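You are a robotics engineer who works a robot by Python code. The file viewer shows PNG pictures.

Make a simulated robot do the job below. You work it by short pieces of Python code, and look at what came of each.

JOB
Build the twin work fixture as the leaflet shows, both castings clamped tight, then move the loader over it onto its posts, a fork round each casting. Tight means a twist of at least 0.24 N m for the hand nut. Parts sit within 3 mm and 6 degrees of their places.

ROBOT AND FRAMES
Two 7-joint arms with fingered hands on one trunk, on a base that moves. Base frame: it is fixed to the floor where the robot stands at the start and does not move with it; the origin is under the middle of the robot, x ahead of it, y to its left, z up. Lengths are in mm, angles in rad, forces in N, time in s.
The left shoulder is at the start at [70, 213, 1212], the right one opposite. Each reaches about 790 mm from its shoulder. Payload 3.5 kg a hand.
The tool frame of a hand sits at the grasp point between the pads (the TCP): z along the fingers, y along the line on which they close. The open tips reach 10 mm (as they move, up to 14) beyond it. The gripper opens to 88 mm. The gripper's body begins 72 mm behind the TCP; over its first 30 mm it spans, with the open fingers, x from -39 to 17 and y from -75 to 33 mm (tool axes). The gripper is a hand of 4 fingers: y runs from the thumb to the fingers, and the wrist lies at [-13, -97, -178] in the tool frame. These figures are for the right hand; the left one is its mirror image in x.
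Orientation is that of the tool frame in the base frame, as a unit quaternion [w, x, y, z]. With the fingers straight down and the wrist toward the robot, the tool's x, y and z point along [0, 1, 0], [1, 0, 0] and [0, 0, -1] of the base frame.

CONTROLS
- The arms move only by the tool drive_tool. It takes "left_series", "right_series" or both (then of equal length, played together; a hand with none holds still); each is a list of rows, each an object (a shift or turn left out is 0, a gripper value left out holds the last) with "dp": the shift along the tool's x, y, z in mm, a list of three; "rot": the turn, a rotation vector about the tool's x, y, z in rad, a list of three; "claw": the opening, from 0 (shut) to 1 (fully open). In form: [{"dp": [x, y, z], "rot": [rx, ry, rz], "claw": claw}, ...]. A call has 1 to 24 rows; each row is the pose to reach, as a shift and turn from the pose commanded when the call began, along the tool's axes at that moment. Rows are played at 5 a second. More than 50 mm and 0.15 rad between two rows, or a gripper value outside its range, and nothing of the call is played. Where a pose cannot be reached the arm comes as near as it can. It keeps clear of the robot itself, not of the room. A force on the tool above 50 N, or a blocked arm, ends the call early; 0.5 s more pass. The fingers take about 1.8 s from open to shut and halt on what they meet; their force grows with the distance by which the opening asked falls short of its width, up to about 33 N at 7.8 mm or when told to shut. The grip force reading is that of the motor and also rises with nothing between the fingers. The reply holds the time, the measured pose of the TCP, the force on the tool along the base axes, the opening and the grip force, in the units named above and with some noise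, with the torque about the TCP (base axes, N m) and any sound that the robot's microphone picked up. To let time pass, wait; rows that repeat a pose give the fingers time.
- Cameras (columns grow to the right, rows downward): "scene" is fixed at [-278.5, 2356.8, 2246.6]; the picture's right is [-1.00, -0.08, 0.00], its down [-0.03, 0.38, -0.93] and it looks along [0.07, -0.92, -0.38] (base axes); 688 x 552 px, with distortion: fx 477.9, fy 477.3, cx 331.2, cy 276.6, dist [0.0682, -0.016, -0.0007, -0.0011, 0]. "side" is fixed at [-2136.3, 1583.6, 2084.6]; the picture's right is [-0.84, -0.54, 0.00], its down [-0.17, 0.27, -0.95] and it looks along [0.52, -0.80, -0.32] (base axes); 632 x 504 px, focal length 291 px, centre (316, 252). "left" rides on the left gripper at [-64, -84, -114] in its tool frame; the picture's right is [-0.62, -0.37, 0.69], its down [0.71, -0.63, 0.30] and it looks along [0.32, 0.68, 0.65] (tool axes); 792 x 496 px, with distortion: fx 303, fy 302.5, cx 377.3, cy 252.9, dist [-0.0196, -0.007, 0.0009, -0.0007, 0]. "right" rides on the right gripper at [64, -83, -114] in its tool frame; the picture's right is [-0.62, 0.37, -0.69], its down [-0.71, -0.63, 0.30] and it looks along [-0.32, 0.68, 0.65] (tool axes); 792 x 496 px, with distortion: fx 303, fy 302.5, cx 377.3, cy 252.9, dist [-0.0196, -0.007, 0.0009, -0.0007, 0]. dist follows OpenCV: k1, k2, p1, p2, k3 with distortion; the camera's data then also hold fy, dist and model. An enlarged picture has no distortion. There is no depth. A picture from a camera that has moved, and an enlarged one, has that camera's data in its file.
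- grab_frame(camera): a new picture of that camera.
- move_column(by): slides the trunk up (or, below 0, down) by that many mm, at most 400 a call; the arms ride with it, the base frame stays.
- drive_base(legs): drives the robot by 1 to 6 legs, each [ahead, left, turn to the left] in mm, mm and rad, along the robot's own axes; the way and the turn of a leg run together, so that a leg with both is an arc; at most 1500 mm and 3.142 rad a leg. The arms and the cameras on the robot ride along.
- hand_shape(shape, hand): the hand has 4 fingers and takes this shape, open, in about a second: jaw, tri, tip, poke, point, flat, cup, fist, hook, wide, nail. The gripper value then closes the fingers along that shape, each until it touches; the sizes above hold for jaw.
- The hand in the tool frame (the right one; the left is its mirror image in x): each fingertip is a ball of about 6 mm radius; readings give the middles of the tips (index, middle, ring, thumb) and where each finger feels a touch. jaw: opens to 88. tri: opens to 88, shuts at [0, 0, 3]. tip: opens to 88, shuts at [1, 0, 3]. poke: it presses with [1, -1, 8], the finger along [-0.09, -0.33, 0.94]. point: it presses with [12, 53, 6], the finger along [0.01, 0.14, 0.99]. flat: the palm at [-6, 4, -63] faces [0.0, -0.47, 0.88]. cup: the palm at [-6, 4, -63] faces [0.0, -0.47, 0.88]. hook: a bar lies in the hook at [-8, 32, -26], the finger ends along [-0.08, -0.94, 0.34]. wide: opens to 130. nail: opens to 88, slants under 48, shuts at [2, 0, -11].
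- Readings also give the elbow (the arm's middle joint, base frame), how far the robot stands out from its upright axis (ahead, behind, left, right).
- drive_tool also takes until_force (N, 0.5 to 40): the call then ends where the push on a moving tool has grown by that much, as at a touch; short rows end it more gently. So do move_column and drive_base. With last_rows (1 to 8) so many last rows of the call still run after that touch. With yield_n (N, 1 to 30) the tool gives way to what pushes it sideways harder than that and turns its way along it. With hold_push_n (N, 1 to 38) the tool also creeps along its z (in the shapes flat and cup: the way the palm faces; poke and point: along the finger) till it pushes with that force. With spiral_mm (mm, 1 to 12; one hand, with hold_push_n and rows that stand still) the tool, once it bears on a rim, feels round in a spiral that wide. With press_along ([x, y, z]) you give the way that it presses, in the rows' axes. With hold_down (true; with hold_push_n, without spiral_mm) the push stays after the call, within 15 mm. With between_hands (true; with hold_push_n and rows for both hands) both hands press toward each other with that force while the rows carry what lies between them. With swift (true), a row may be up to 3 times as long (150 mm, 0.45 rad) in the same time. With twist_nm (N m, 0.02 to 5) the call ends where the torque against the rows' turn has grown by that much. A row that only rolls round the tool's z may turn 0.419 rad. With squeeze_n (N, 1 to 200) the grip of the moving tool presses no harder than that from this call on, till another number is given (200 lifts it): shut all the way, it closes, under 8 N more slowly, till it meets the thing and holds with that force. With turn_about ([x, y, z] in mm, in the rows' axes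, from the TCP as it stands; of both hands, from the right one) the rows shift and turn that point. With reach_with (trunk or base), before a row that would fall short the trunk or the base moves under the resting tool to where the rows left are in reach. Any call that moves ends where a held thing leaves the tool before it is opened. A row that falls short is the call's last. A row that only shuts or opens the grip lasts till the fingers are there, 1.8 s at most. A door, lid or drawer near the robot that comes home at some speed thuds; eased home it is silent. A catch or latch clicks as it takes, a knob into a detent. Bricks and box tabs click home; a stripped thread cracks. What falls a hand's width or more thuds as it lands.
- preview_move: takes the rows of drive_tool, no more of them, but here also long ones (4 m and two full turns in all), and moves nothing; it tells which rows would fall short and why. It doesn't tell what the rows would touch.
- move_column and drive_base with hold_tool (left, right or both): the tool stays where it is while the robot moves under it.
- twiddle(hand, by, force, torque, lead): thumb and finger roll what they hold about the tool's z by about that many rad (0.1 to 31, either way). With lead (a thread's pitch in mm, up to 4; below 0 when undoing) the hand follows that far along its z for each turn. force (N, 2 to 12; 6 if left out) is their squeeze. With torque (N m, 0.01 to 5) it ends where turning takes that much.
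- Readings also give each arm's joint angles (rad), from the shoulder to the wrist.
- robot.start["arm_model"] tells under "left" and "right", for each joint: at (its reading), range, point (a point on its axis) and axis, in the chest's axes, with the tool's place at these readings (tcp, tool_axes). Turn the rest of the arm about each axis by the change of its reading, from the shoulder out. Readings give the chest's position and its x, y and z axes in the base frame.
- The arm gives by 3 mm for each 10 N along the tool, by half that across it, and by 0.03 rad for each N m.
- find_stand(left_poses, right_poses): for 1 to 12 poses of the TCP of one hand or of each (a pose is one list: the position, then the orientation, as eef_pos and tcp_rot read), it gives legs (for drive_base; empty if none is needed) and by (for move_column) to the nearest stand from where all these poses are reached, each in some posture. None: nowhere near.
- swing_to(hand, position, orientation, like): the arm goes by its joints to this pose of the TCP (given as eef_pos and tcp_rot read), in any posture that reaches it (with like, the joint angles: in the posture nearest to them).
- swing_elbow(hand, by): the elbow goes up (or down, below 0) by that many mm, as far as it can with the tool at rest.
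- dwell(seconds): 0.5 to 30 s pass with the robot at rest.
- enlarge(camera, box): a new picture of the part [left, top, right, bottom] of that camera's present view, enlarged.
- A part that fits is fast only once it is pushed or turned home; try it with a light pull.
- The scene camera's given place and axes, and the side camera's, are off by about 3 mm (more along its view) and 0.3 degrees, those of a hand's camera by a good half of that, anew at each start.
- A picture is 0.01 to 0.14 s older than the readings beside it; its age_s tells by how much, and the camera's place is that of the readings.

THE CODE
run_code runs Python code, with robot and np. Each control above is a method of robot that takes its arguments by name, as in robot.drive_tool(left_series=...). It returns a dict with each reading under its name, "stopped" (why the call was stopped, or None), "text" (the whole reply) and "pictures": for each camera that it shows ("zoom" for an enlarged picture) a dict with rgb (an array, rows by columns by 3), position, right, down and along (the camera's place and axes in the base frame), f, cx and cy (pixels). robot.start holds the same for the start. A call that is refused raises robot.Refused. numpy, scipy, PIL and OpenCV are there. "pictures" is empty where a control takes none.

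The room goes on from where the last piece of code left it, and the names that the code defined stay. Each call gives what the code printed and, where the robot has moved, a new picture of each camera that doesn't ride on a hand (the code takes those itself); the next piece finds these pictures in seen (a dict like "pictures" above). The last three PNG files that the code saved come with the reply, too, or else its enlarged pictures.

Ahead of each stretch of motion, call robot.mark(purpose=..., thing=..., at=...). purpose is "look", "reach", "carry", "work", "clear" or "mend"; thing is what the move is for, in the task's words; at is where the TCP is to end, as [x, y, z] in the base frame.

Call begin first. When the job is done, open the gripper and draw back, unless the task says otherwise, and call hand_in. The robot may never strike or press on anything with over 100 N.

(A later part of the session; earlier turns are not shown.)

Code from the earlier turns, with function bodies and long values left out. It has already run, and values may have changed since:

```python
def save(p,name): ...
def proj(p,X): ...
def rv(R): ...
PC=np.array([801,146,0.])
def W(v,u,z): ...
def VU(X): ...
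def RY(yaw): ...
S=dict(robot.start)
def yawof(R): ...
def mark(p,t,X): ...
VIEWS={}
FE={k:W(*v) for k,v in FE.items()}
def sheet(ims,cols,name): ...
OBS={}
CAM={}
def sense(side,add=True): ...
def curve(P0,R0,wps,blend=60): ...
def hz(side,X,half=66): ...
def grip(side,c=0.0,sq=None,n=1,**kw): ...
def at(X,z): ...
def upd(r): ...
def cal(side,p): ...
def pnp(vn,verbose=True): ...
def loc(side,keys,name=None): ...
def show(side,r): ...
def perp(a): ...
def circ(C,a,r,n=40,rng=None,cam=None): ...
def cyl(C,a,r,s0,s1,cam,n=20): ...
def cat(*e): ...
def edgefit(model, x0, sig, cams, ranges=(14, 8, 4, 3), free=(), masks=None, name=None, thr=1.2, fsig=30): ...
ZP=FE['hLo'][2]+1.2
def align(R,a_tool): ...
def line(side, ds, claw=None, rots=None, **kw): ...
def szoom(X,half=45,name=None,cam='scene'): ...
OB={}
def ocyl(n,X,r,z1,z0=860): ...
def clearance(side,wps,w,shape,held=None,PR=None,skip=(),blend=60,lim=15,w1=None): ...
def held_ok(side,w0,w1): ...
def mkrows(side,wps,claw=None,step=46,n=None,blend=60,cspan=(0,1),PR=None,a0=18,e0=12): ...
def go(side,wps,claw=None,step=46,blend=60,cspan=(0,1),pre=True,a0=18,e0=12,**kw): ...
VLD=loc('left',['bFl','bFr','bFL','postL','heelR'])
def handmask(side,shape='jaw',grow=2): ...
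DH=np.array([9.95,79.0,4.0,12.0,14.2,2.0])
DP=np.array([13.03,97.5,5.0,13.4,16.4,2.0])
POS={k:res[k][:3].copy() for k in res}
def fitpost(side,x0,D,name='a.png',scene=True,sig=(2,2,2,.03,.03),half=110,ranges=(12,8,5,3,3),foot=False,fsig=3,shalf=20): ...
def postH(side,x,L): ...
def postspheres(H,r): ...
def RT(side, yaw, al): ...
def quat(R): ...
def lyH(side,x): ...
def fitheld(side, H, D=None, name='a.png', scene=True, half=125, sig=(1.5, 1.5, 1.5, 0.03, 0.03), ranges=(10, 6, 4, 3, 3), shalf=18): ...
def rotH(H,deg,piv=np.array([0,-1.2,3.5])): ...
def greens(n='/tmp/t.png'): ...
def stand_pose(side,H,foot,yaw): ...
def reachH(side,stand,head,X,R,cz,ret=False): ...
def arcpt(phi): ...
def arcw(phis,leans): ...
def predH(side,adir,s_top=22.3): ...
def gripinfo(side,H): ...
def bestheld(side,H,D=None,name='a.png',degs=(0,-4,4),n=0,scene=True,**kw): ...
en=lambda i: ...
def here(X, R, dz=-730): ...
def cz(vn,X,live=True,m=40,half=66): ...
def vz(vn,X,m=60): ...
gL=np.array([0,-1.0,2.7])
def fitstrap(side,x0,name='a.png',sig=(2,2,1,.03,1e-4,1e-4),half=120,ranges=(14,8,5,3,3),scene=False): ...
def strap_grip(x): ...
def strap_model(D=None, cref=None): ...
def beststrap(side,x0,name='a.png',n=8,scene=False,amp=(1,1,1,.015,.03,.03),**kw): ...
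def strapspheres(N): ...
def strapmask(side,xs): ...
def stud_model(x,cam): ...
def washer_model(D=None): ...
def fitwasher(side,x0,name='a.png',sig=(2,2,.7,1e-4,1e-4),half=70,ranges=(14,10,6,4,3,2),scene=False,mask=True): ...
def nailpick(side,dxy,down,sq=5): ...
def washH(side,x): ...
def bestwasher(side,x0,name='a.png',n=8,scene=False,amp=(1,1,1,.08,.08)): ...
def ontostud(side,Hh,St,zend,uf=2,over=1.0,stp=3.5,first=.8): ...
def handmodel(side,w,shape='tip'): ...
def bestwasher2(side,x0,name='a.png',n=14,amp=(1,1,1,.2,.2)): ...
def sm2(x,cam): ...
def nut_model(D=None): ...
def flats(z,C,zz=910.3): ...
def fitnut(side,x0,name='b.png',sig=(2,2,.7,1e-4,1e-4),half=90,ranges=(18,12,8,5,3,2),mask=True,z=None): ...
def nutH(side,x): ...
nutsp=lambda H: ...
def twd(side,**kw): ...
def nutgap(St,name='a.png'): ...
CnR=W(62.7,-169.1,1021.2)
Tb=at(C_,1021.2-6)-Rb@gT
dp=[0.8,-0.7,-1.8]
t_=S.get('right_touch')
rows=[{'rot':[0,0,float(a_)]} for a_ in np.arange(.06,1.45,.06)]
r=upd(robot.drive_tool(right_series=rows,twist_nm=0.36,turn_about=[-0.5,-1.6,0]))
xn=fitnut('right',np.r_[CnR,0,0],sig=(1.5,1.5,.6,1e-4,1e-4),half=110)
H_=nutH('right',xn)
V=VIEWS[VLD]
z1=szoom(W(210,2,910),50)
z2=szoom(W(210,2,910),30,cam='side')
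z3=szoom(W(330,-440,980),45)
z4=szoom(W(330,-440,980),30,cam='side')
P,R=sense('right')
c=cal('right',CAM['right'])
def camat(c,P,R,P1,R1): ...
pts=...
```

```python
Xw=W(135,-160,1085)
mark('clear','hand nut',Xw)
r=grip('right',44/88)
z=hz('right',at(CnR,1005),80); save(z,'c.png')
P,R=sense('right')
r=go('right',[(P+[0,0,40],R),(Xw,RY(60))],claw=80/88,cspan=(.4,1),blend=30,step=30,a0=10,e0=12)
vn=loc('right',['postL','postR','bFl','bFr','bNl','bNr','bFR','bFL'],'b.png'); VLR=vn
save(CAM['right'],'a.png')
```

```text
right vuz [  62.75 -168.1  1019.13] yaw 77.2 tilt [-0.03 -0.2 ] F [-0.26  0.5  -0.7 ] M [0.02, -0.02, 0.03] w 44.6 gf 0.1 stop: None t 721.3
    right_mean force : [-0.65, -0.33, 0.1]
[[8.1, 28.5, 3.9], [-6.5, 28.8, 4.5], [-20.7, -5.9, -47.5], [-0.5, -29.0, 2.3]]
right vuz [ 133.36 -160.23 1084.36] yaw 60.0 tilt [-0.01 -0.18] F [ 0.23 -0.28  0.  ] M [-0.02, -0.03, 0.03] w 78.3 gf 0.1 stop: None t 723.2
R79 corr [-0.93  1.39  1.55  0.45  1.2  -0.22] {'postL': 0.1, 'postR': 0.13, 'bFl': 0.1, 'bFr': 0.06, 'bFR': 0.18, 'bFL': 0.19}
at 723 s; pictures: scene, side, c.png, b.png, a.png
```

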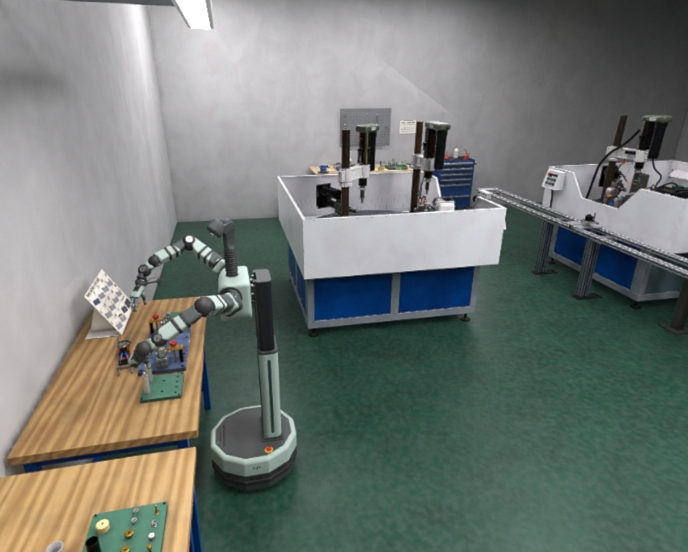

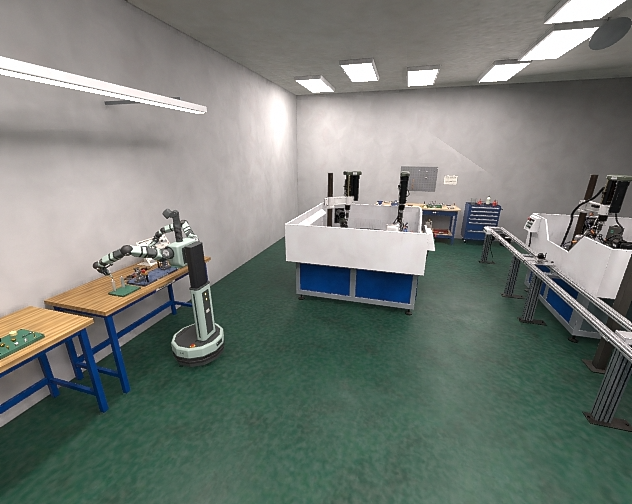

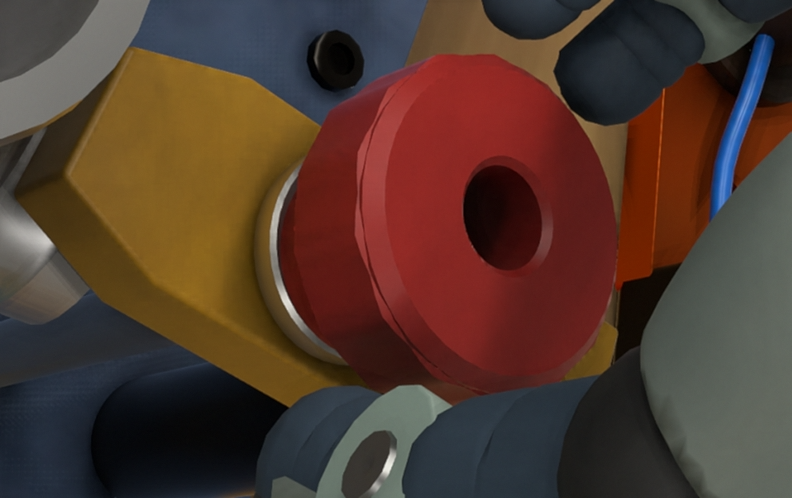

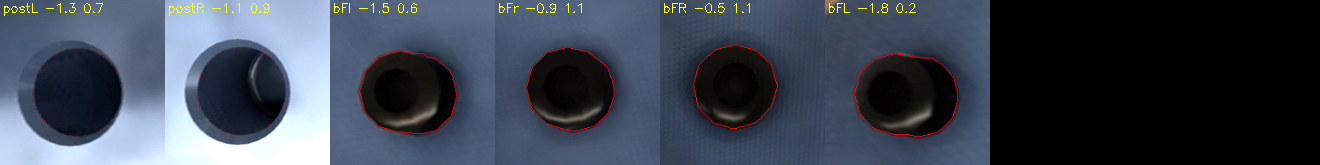

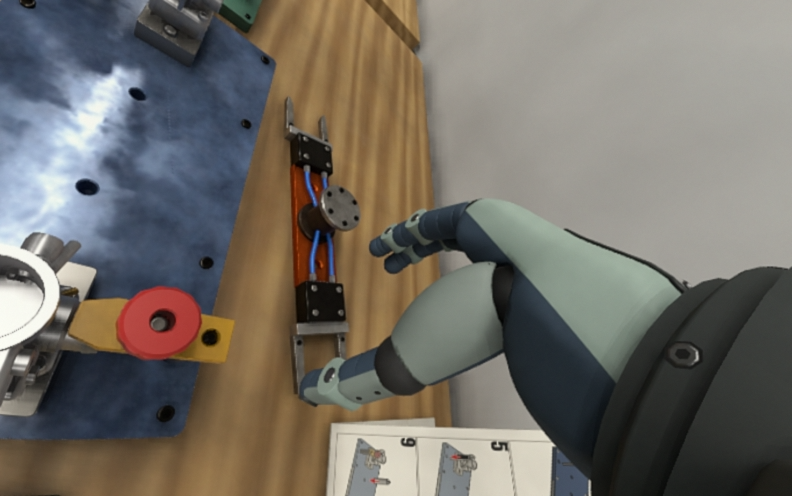

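```python
print(POS['post1'],POS['post2'],DP,DH)
x2=fitpost('left',np.r_[POS['post2'][:3],0,0],DP,'a.png',sig=(2,2,1.5,.01,.01),half=110)
save(CAM['left'],'b.png'); print(S['left_fingertips']); P,R=sense('left'); print(VU(P),yawof(R))
```

```text
[751.45 464.4  995.6 ] [725.63 550.66 995.75] [13.03 97.5   5.   13.4  16.4   2.  ] [ 9.95 79.    4.   12.   14.2   2.  ]
post shoulder [ 48.87 409.29 995.56] lean v,u [-0.04 -0.03] foot [ 48.93 409.34 898.06] sd [0.18 0.06 0.44] [0.04 0.05] [ 2.67 -3.76]
[[0.5, 27.1, 2.3], [6.3, -2.9, -39.3], [21.2, -5.4, -46.2], [0.0, -28.6, 2.0]]
[  46.73  410.36 1044.04] -29.867736252343967
at 723 s; pictures: a.png, b.png
```

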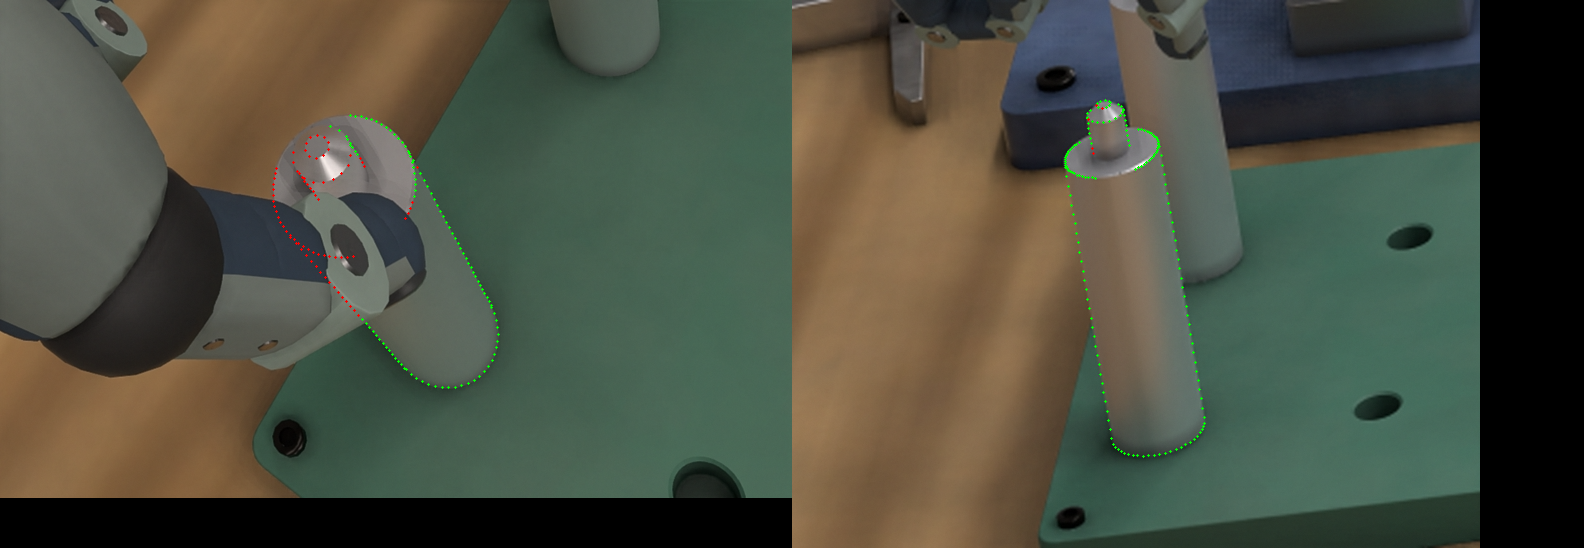

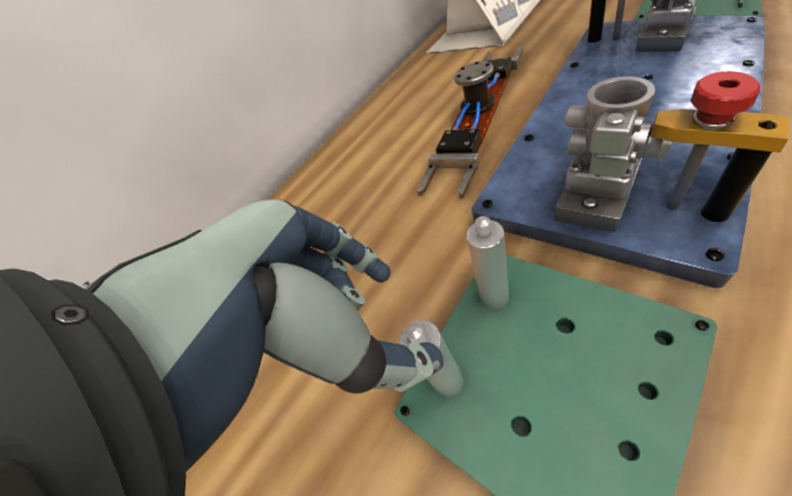

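```python
vn=loc('left',['bNL','bFL','bFl','bNl','bFr','bNr'],None); VLL=vn
ZLL=[hz('left',W(210,2,920),45),hz('left',W(185,140,895),50),hz('left',W(-25,167,995),75)]
sheet([np.asarray(q['rgb']).astype(np.uint8) for q in ZLL],2,'b.png')
x2=fitpost('left',x2,DP,None,sig=(2,2,1.5,.001,.001),half=110)
Rp=RT('left',-30,25); Tp=at(x2[:3],995.6-18)-Rp@gL
ocyl('post2',x2[:3],13,995.6); ocyl('pin2',x2[:3],5,1012)
clearance('left',[(Tp,Rp)],42,'tip')
mark('reach','post',Tp)
r=go('left',[(Tp+[0,0,25],Rp),(Tp,Rp)],claw=40/88,step=18,a0=10,e0=6,blend=10); print(S['left_fingertips'])
x2=fitpost('left',np.r_[x2[:3],0,0],DP,'a.png',sig=(2,2,1.5,.005,.005),half=125); H=postH('left',x2,97.5+15); gripinfo('left',H); P,R=sense('left'); print('grip pt in tool',R.T@(at(x2[:3],x2[2]-18)-P))
```

```text
L80 corr [ 0.36 -0.03 -1.25  0.59 -0.48  0.45] {'bNL': 0.08, 'bFL': 0.17, 'bFl': 0.07, 'bFr': 0.1, 'bNr': 0.17}
post shoulder [ 48.84 408.29 995.25] lean v,u [-0.02  0.01] foot [ 48.87 408.28 897.75] sd [0.15 0.05 0.39] [0.03 0.04] [ 1.98 -2.85]
clearance {'pin2': (8.2, '92%', [7, 6, -30]), 'post2': (4.0, '100%', [7, 6, -30])}
left vuz [ 50.85 408.7  979.23] yaw -29.9 tilt [-11.98 -20.87] F [0.54 0.04 0.2 ] M [0.0, -0.04, -0.01] w 41.3 gf 0.1 stop: None t 724.9
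[[0.5, 26.2, 2.6], [6.3, -2.9, -39.3], [21.2, -5.4, -46.2], [-0.1, -27.0, 2.4]]
post shoulder [ 48.88 408.59 994.99] lean v,u [-0.14  0.03] foot [ 49.12 408.55 897.49] sd [0.14 0.04 0.21] [0.03 0.05] [ 2.78 -4.  ]
alpha 24.9 side tilt 0.1 tips below shoulder 18.1 off axis index 0.4 thumb -0.0
grip pt in tool [-0.04 -1.65  2.49]
at 725 s; pictures: scene, side, b.png, a.png
```

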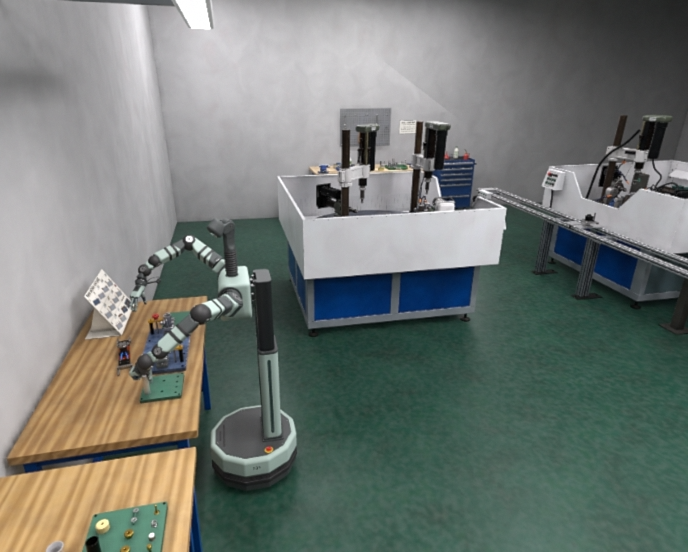

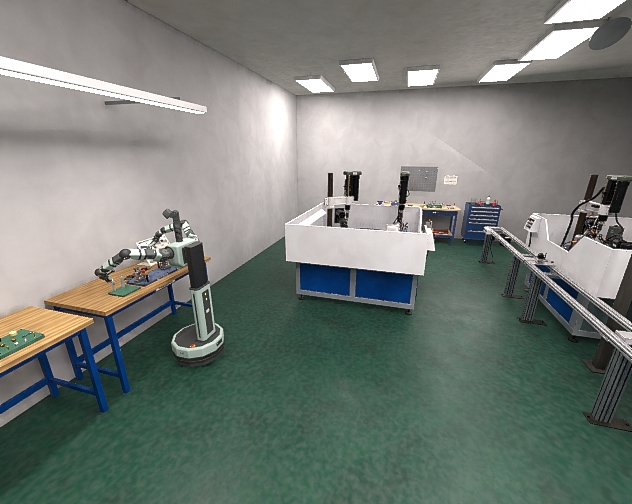

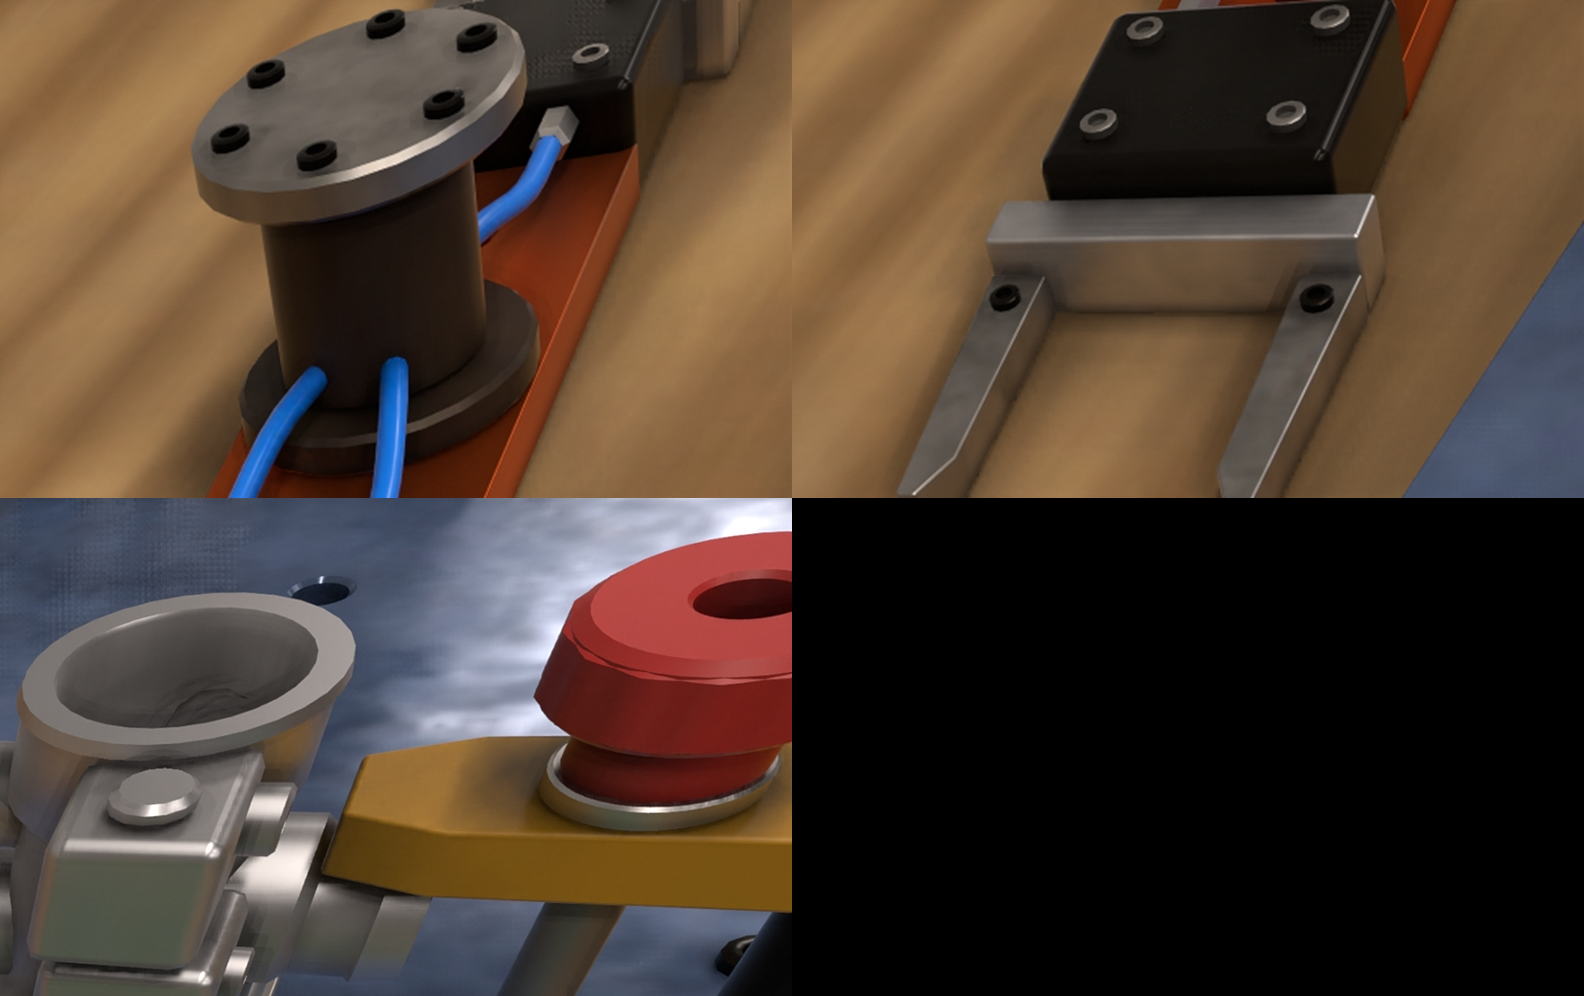

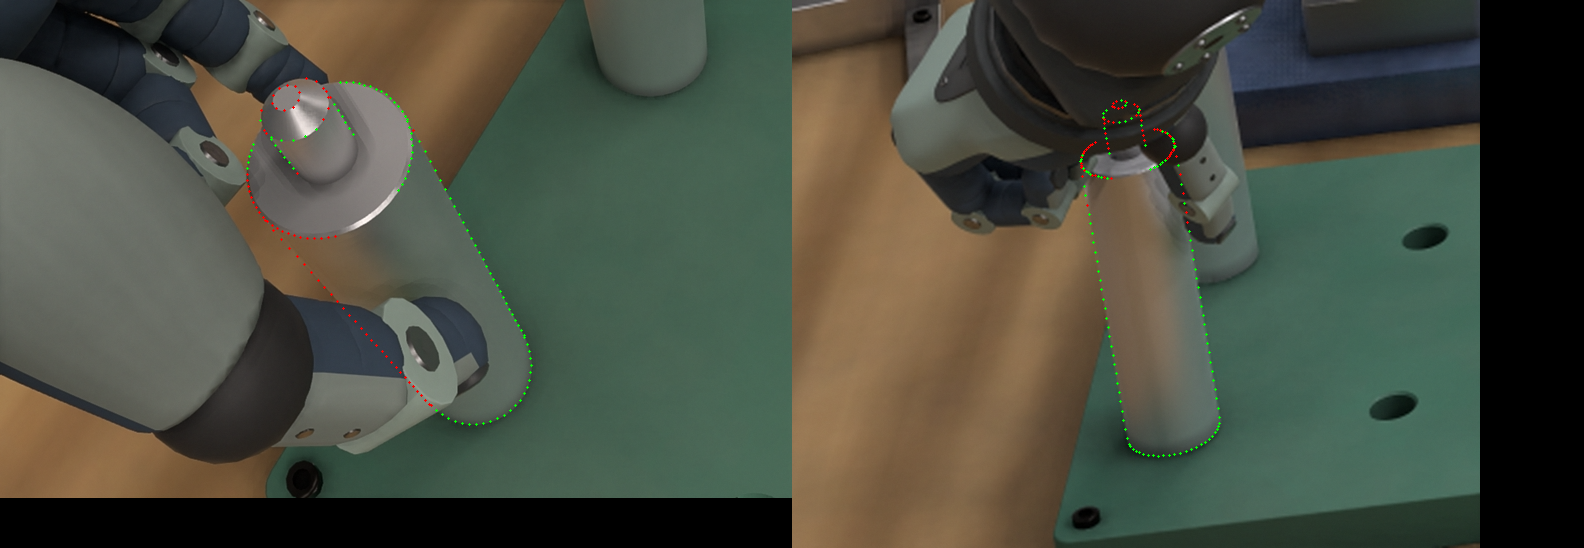

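```python
r=upd(robot.drive_tool(left_series=[{'dp':[0,-0.6,0],'claw':34/88},{'dp':[0,-0.6,0],'claw':0.0}],squeeze_n=10)); show('left',r); print(S['left_fingertips'])
x2=fitpost('left',x2,DP,None,sig=(1.5,1.5,1,.02,.02),half=125,scene=False); H=postH('left',x2,97.5+15); gripinfo('left',H); H0=H
assert held_ok('left',14,28)
mark('carry','post',at(FE['postR'],ZP+80))
r=line('left',[[0,0,z_] for z_ in (3,9,9,9)]); print(S['left_fingertips'])
H=bestheld('left',H,DP,'a.png',scene=False); print(H0['top'],H['top'])
```

```text
left vuz [ 49.15 409.45 980.72] yaw -29.8 tilt [-12.   -20.91] F [ 0.35  0.1  -0.3 ] M [0.01, 0.02, 0.0] w 22.6 gf 10.0 stop: None t 727.0
    left_touch : [[0.6, 12.7, 2.8], None, None, [0.3, -13.3, 1.5]]
[[-1.2, 16.8, 2.6], [5.7, -3.2, -45.2], [21.5, -6.6, -51.6], [0.3, -17.5, 2.1]]
post shoulder [ 49.07 408.99 996.69] lean v,u [ 0.34 -0.02] foot [ 48.5  409.03 899.19] sd [0.19 0.05 0.26] [0.04 0.08] []
alpha 24.7 side tilt -0.3 tips below shoulder 17.9 off axis index -1.7 thumb -0.1
left vuz [ 50.37 410.09 989.02] yaw -29.8 tilt [-12.02 -20.87] F [ 1.03  0.62 -2.1 ] M [0.03, 0.03, 0.0] w 22.6 gf 9.4 stop: None t 728.0
    left_mean force : [0.28, 0.19, -1.78]
    left_touch : [[0.1, 13.6, 2.7], None, None, [1.0, -13.4, 2.2]]
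[[-1.2, 16.8, 2.6], [7.2, -1.7, -50.0], [21.5, -3.7, -55.2], [0.3, -17.5, 2.1]]
[385, 195, 165]
mid [ 50.12 409.4  955.79] axis(v,u,z) [0.01 0.   1.  ] foot [ 49.54 409.16 892.05] | in tool: mid [13.31  0.17 30.45] d [0.03 0.28 0.48] turn deg [-0.03 -0.33  0.01] sd [0.15 0.04 0.31] [0.05 0.08] []
alpha 24.4 side tilt -0.3 tips below shoulder 17.5 off axis index -1.7 thumb -0.1
[ -7.13   0.15 -14.31] [ -6.83   0.41 -13.94]
at 728 s; pictures: scene, side, t.png, a.png
```

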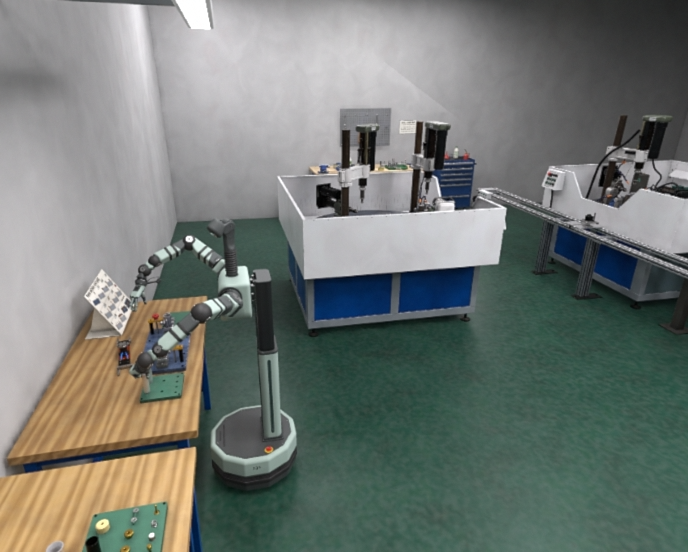

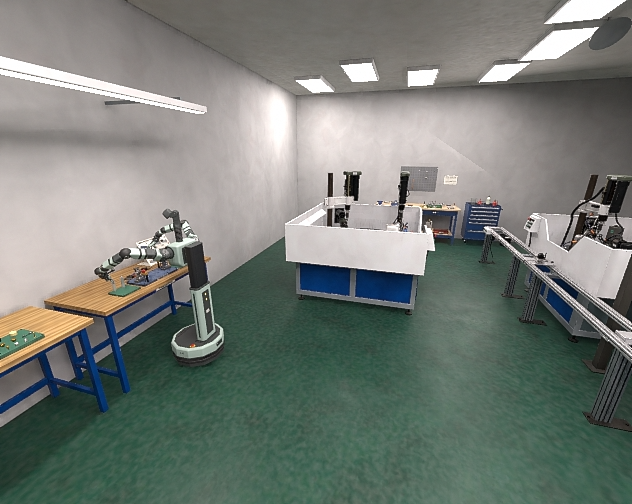

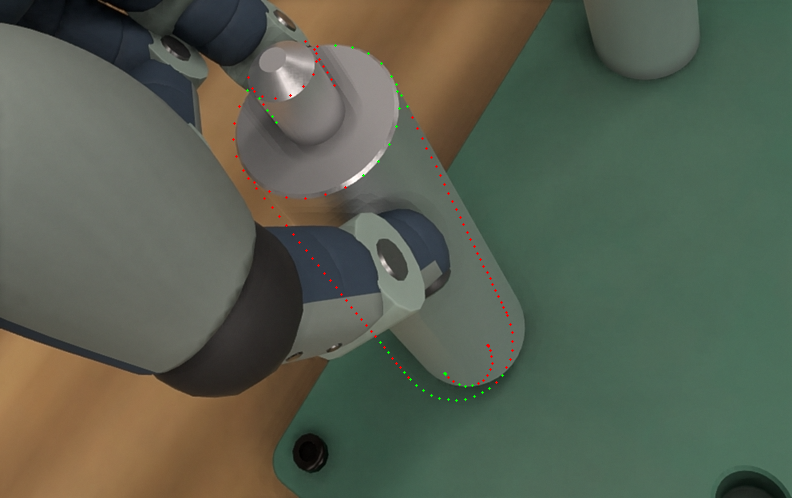

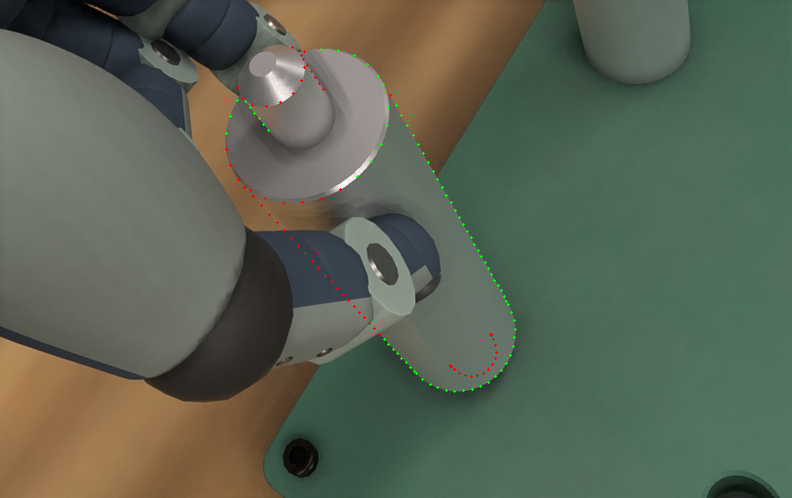

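```python
for k in ('post2','pin2'): OB.pop(k,None)
P,R=sense('left')
for yw in (-30,-45):
    Tq,Rq=stand_pose('left',H,at(FE['postR'],ZP+7),yw)
    wps=[(P+[0,0,22],R),(W(98,375,1025),R),(W(98,170,1028),R),(W(50,10,1028),Rq),(at(Tq,1022),Rq),(Tq,Rq)]
    clearance('left',wps,22,'tip',held=postspheres(H,13),blend=40,skip=('trayL',),lim=25)
    rows=mkrows('left',wps,None,36,None,40,a0=8,e0=6); pv=robot.preview_move(left_series=rows); print(len(rows),pv['text'][:200])
```

```text
clearance {'bench': (14.0, '0%', 'held'), 'post1': (20.2, '25%', [0, -16, 2]), 'plate': (7.0, '100%', 'held')}
19 every row is in reach
left fingertips at the last pose, as now bent (base frame): [[832.0, 87.0, 1005.0], [820.0, 119.0, 1050.0], [822.0, 134.0, 1049.0], [800.0, 95.0, 1006.0]]
clearance {'bench': (14.0, '0%', 'held'), 'post1': (20.2, '25%', [0, -16, 2]), 'plate': (7.0, '100%', 'held')}
19 every row is in reach
left fingertips at the last pose, as now bent (base frame): [[830.0, 83.0, 1005.0], [827.0, 117.0, 1050.0], [833.0, 131.0, 1049.0], [801.0, 100.0, 1006.0]]
at 728 s; pictures: scene, side
```

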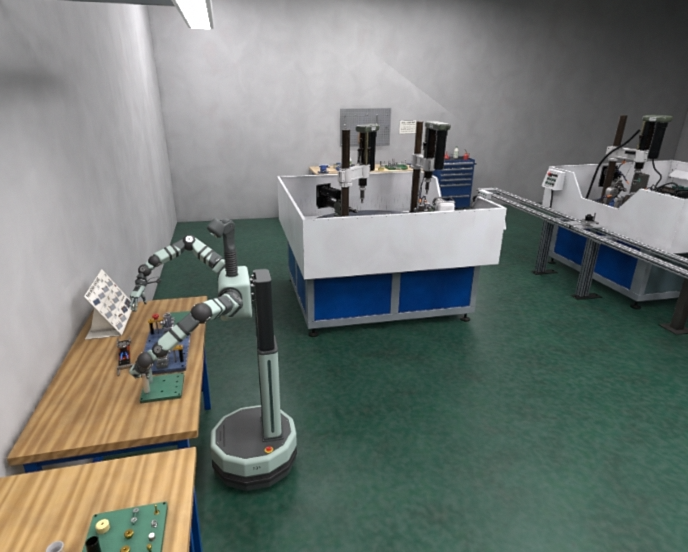

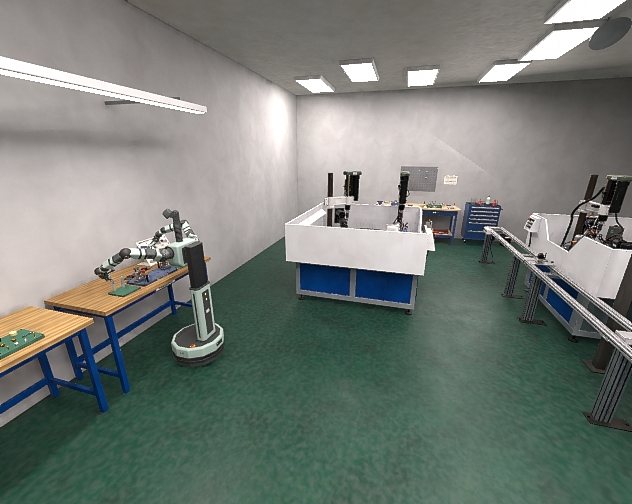

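```python
Tq,Rq=stand_pose('left',H,at(FE['postR'],ZP+7),-35)
wps=[(P+[0,0,32],R),(W(98,375,1030),R),(W(98,170,1030),R),(W(50,10,1028),Rq),(at(Tq,1022),Rq),(Tq,Rq)]
pts,s=curve(P,R,wps,40); print([VU(q[:3]).round(1).tolist() for q in pts[:len(pts)//12:max(1,len(pts)//60)]])
mark('carry','post',Tq)
r=go('left',wps,blend=40,step=36,a0=8,e0=6); print(S['left_fingertips'])
if r['stopped'] is None:
    vl=loc('left',['postL','bFl','bFr','bNl','bNr','bFR','bNR'],'b.png')
    H=bestheld('left',H,DP,'a.png',scene=True,degs=(0,-2,2))
    vr=loc('right',['postL','bFl','bFr','bFR','bFL'],None)
    z=hz('right',at(FE['postR'],915),45); save(z,'c.png')
```

```text
[[50.4, 410.1, 989.0], [50.4, 410.1, 1005.0], [50.6, 409.9, 1007.8], [51.2, 409.5, 1010.5], [52.1, 408.8, 1012.9]]
left vuz [  -1.83  -57.1  1008.35] yaw -35.3 tilt [-13.49 -19.78] F [ 0.16  1.21 -0.2 ] M [0.0, -0.01, 0.02] w 22.6 gf 10.5 stop: None t 733.0
    left_touch : [[-0.9, 12.7, 1.9], None, None, [-0.9, -13.8, 1.9]]
[[-1.2, 16.8, 2.6], [7.2, -1.7, -50.0], [21.4, -3.5, -55.4], [0.3, -17.5, 2.1]]
L81 corr [-0.99 -0.62 -0.33  0.09  0.7   0.86] {'bFl': 0.14, 'bFr': 0.2, 'bNr': 0.04, 'bNR': 0.16}
[967, 954, 791]
mid [ -2.31 -57.61 971.38] axis(v,u,z) [0.02 0.01 1.  ] foot [ -3.43 -58.25 907.64] | in tool: mid [13.93 -0.43 33.07] d [ 1.6  -0.6   2.18] turn deg [ 0.62  1.21 -0.25] sd [0.13 0.04 0.26] [0.04 0.05] [ 0.3  -0.76]
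alpha 23.6 side tilt -0.9 tips below shoulder 14.8 off axis index -1.7 thumb -0.1
R82 corr [-0.97  0.62  1.41 -1.    0.76 -0.15] {'postL': 1.61, 'bFl': 0.06, 'bFr': 0.14, 'bFR': 0.23, 'bFL': 0.31}
at 733 s; pictures: scene, side, t.png, a.png, c.png
```

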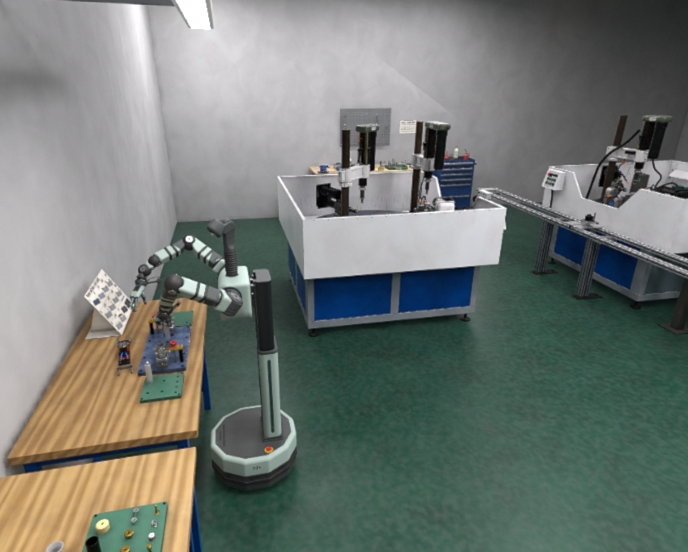

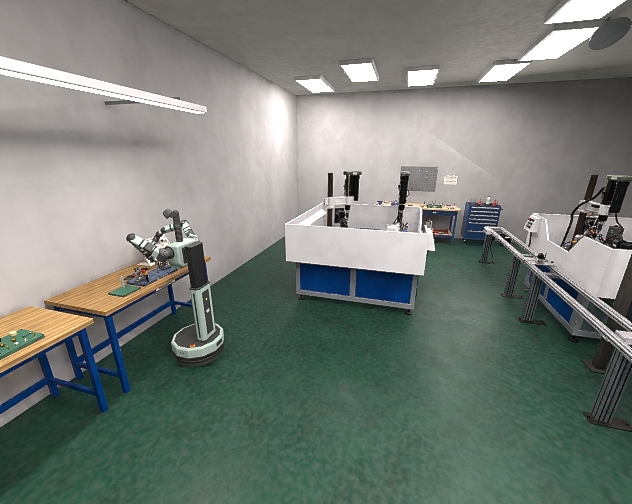

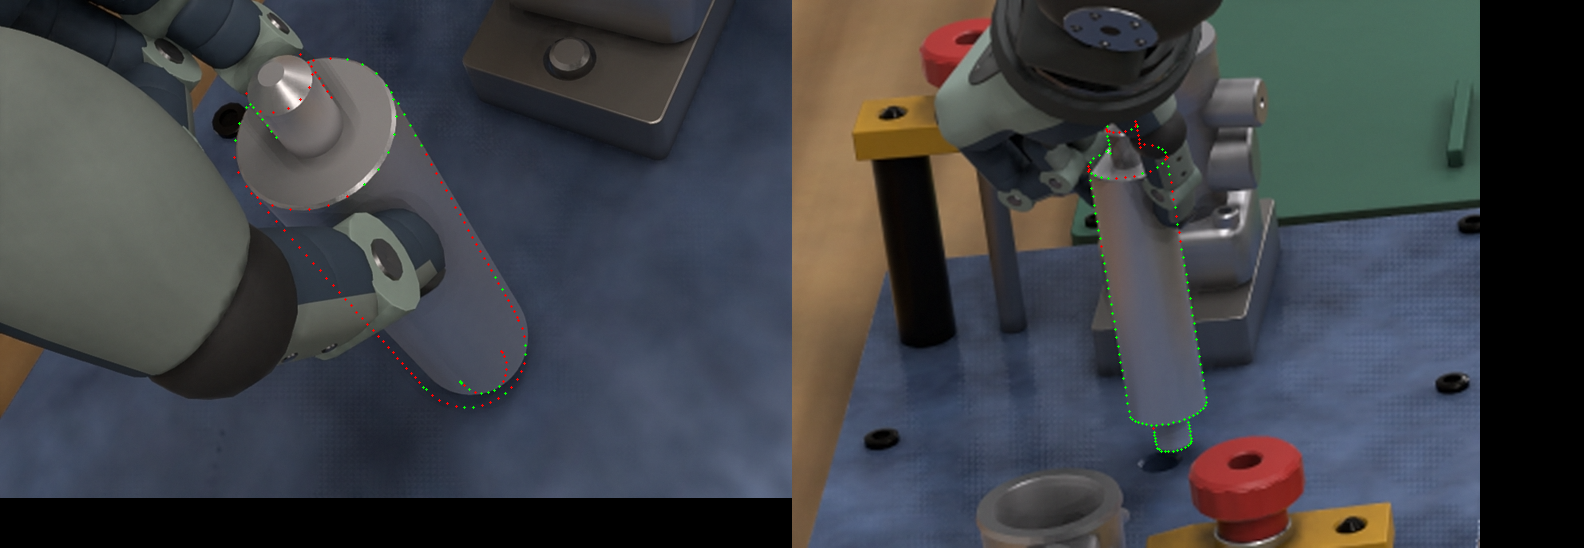

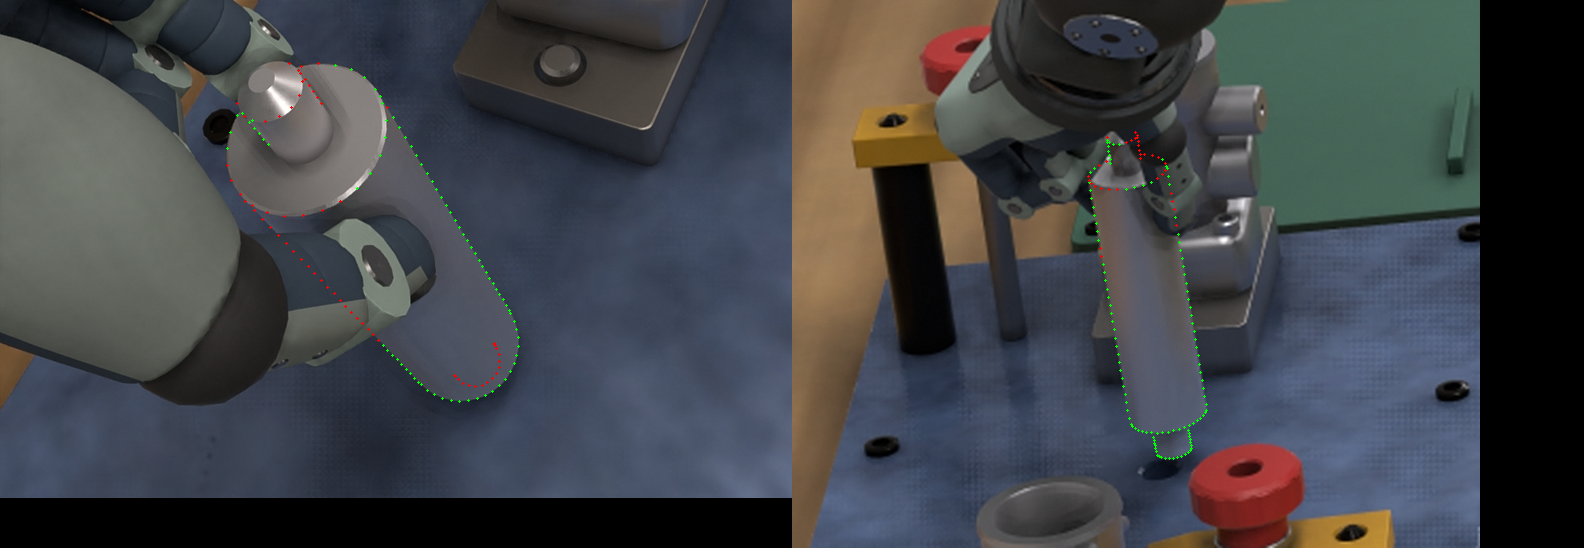

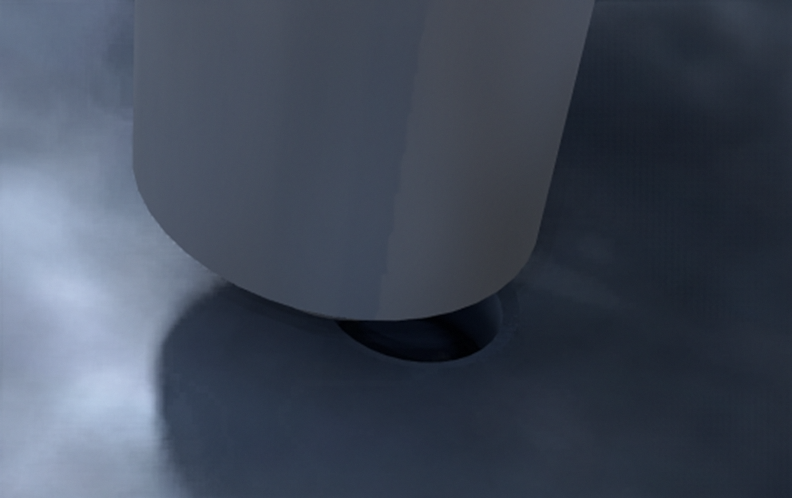

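```python
OBS.pop((vr,'postL'),None); pnp(vr)
def fit3(H,name='a.png'):
    P,R=sense('left'); sense('right'); r_,L=DP[0],DP[1]; a0=-(R@H['a']); M0=P+R@(H['top']+H['a']*L/2); e1,e2=perp(a0)
    def ax(x): a=a0+x[3]*e1+x[4]*e2; return a/np.linalg.norm(a)
    def m(x,cam):
        C=x[:3]; a=ax(x)
        return cat(cyl(C,a,r_,-L/2+1.5,L/2-1.5,cam,30),circ(C+a*(L/2-.3),a,r_-.1,24,rng=(-150,150),cam=cam),circ(C-a*(L/2-.3),a,r_-.1,24,rng=(-80,80),cam=cam))
    zl=hz('left',M0,125); zr=hz('right',M0,95); zs=szoom(M0,18)
    x,sd=edgefit(m,np.array([*M0,0,0]),np.array((1.5,1.5,1.5,.03,.03)),[zl,zr,zs],ranges=(8,5,3,3),free=(1,2),fsig=3,name=name,thr=.7,masks=[handmask('left',grow=1)(zl),handmask('left',grow=1)(zr),None])
    a=ax(x); at_=R.T@(-a); mid=R.T@(x[:3]-P); H2=dict(a=at_,top=mid-L/2*at_,bot=mid+(L/2+15)*at_,mid=mid)
    print('axis',VU(a+PC),'foot',VU(P+R@H2['bot']),edgefit.off.ravel()); return H2
H3=fit3(H)
```

```text
R82 corr [-1.1   0.09  1.29 -0.74  0.62 -0.44] {'bFl': 0.16, 'bFr': 0.05, 'bFR': 0.14, 'bFL': 0.15}
axis [0.02 0.01 1.  ] foot [ -3.39 -58.34 907.5 ] [ 0.   -0.    1.06 -1.64  0.35 -1.11]
at 733 s; pictures: a.png
```

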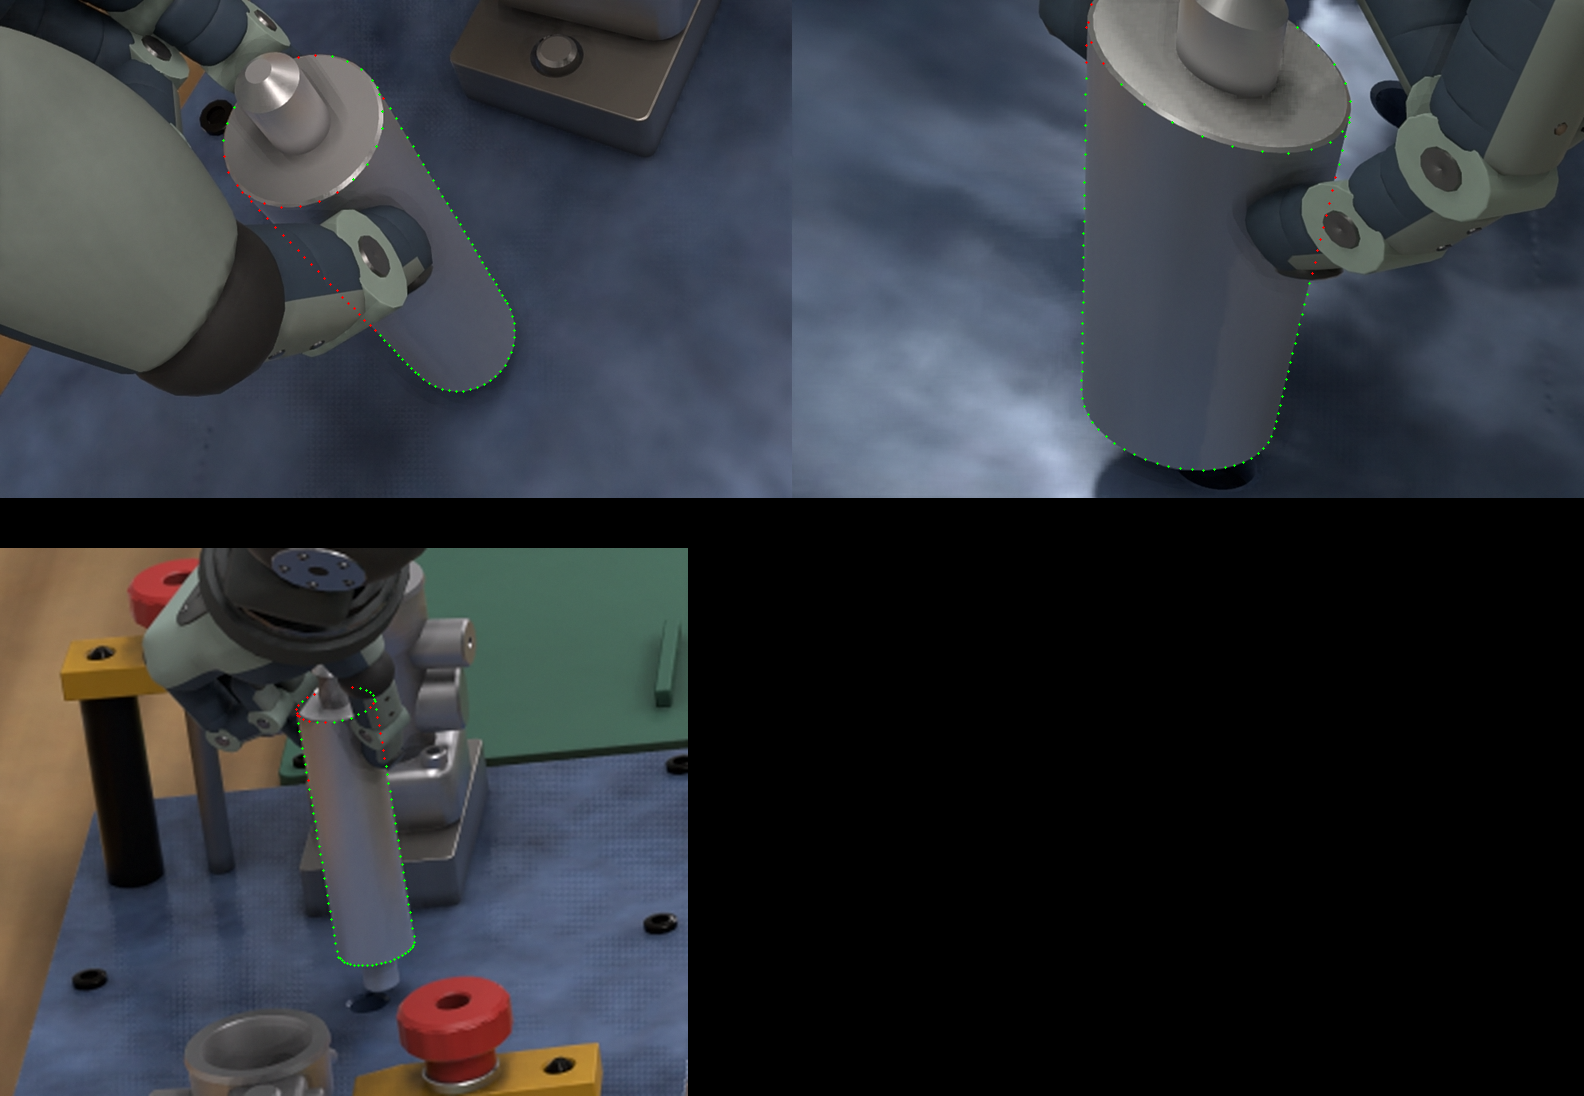

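```python
H=H3
def insert2(side,H,hole,depth,uf=3,over=2.5,gap=3.5):
    P,R=sense(side); Rt=align(R,H['a']); P1=at(hole,ZP+gap)-Rt@H['bot']; w=rv(Rt@R.T); d=P1-P; tot=gap+depth+over
    zs=[0,1]+list(np.linspace(3.5,tot,int(tot/4)+1)); print('shift',VU(d+PC),'rot deg',np.degrees(np.linalg.norm(w)))
    r=line(side,[d-[0,0,z_] for z_ in zs],rots=[w]*len(zs),until_force=uf); P,R=sense(side); print('bottom',VU(P+R@H['bot'])); return r
r=insert2('left',H,FE['postR'],15,uf=3.5)
vl=loc('left',['bFl','bFr','bNl','bNr','bFR','bNR'],None)
H=fit3(H); gripinfo('left',H)
```

```text
shift [ 3.7   1.39 -1.7 ] rot deg 1.195900620602516
left vuz [  2.96 -54.31 987.65] yaw -35.3 tilt [-12.45 -18.99] F [-0.51  0.05  0.  ] M [0.0, -0.02, 0.0] w 22.6 gf 10.0 stop: stopped in row 8 (left hand): the force on the tool changed by as much as was asked; the commanded pose now lies on the row's line, as far along as the tool got t 735.5
    left_touch : [[-1.2, 13.0, 2.9], None, None, [-1.1, -13.6, 1.6]]
    stopped in row 8 (left hand) : the force on the tool changed by as much as was asked; the commanded pose now lies on the row's line, as far along as the tool got
bottom [  3.07 -54.43 887.88]
L83 corr [-0.13 -0.16 -0.19  0.17  0.09  0.59] {'bFl': 0.02, 'bNr': 0.03, 'bNR': 0.06}
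axis [0.01 0.01 1.  ] foot [  2.3  -56.03 887.69] [ 0.   -0.    4.5  -4.3   0.83 -1.09]
alpha 22.6 side tilt -0.9 tips below shoulder 14.5 off axis index -1.6 thumb -0.8
at 736 s; pictures: scene, side, a.png
```

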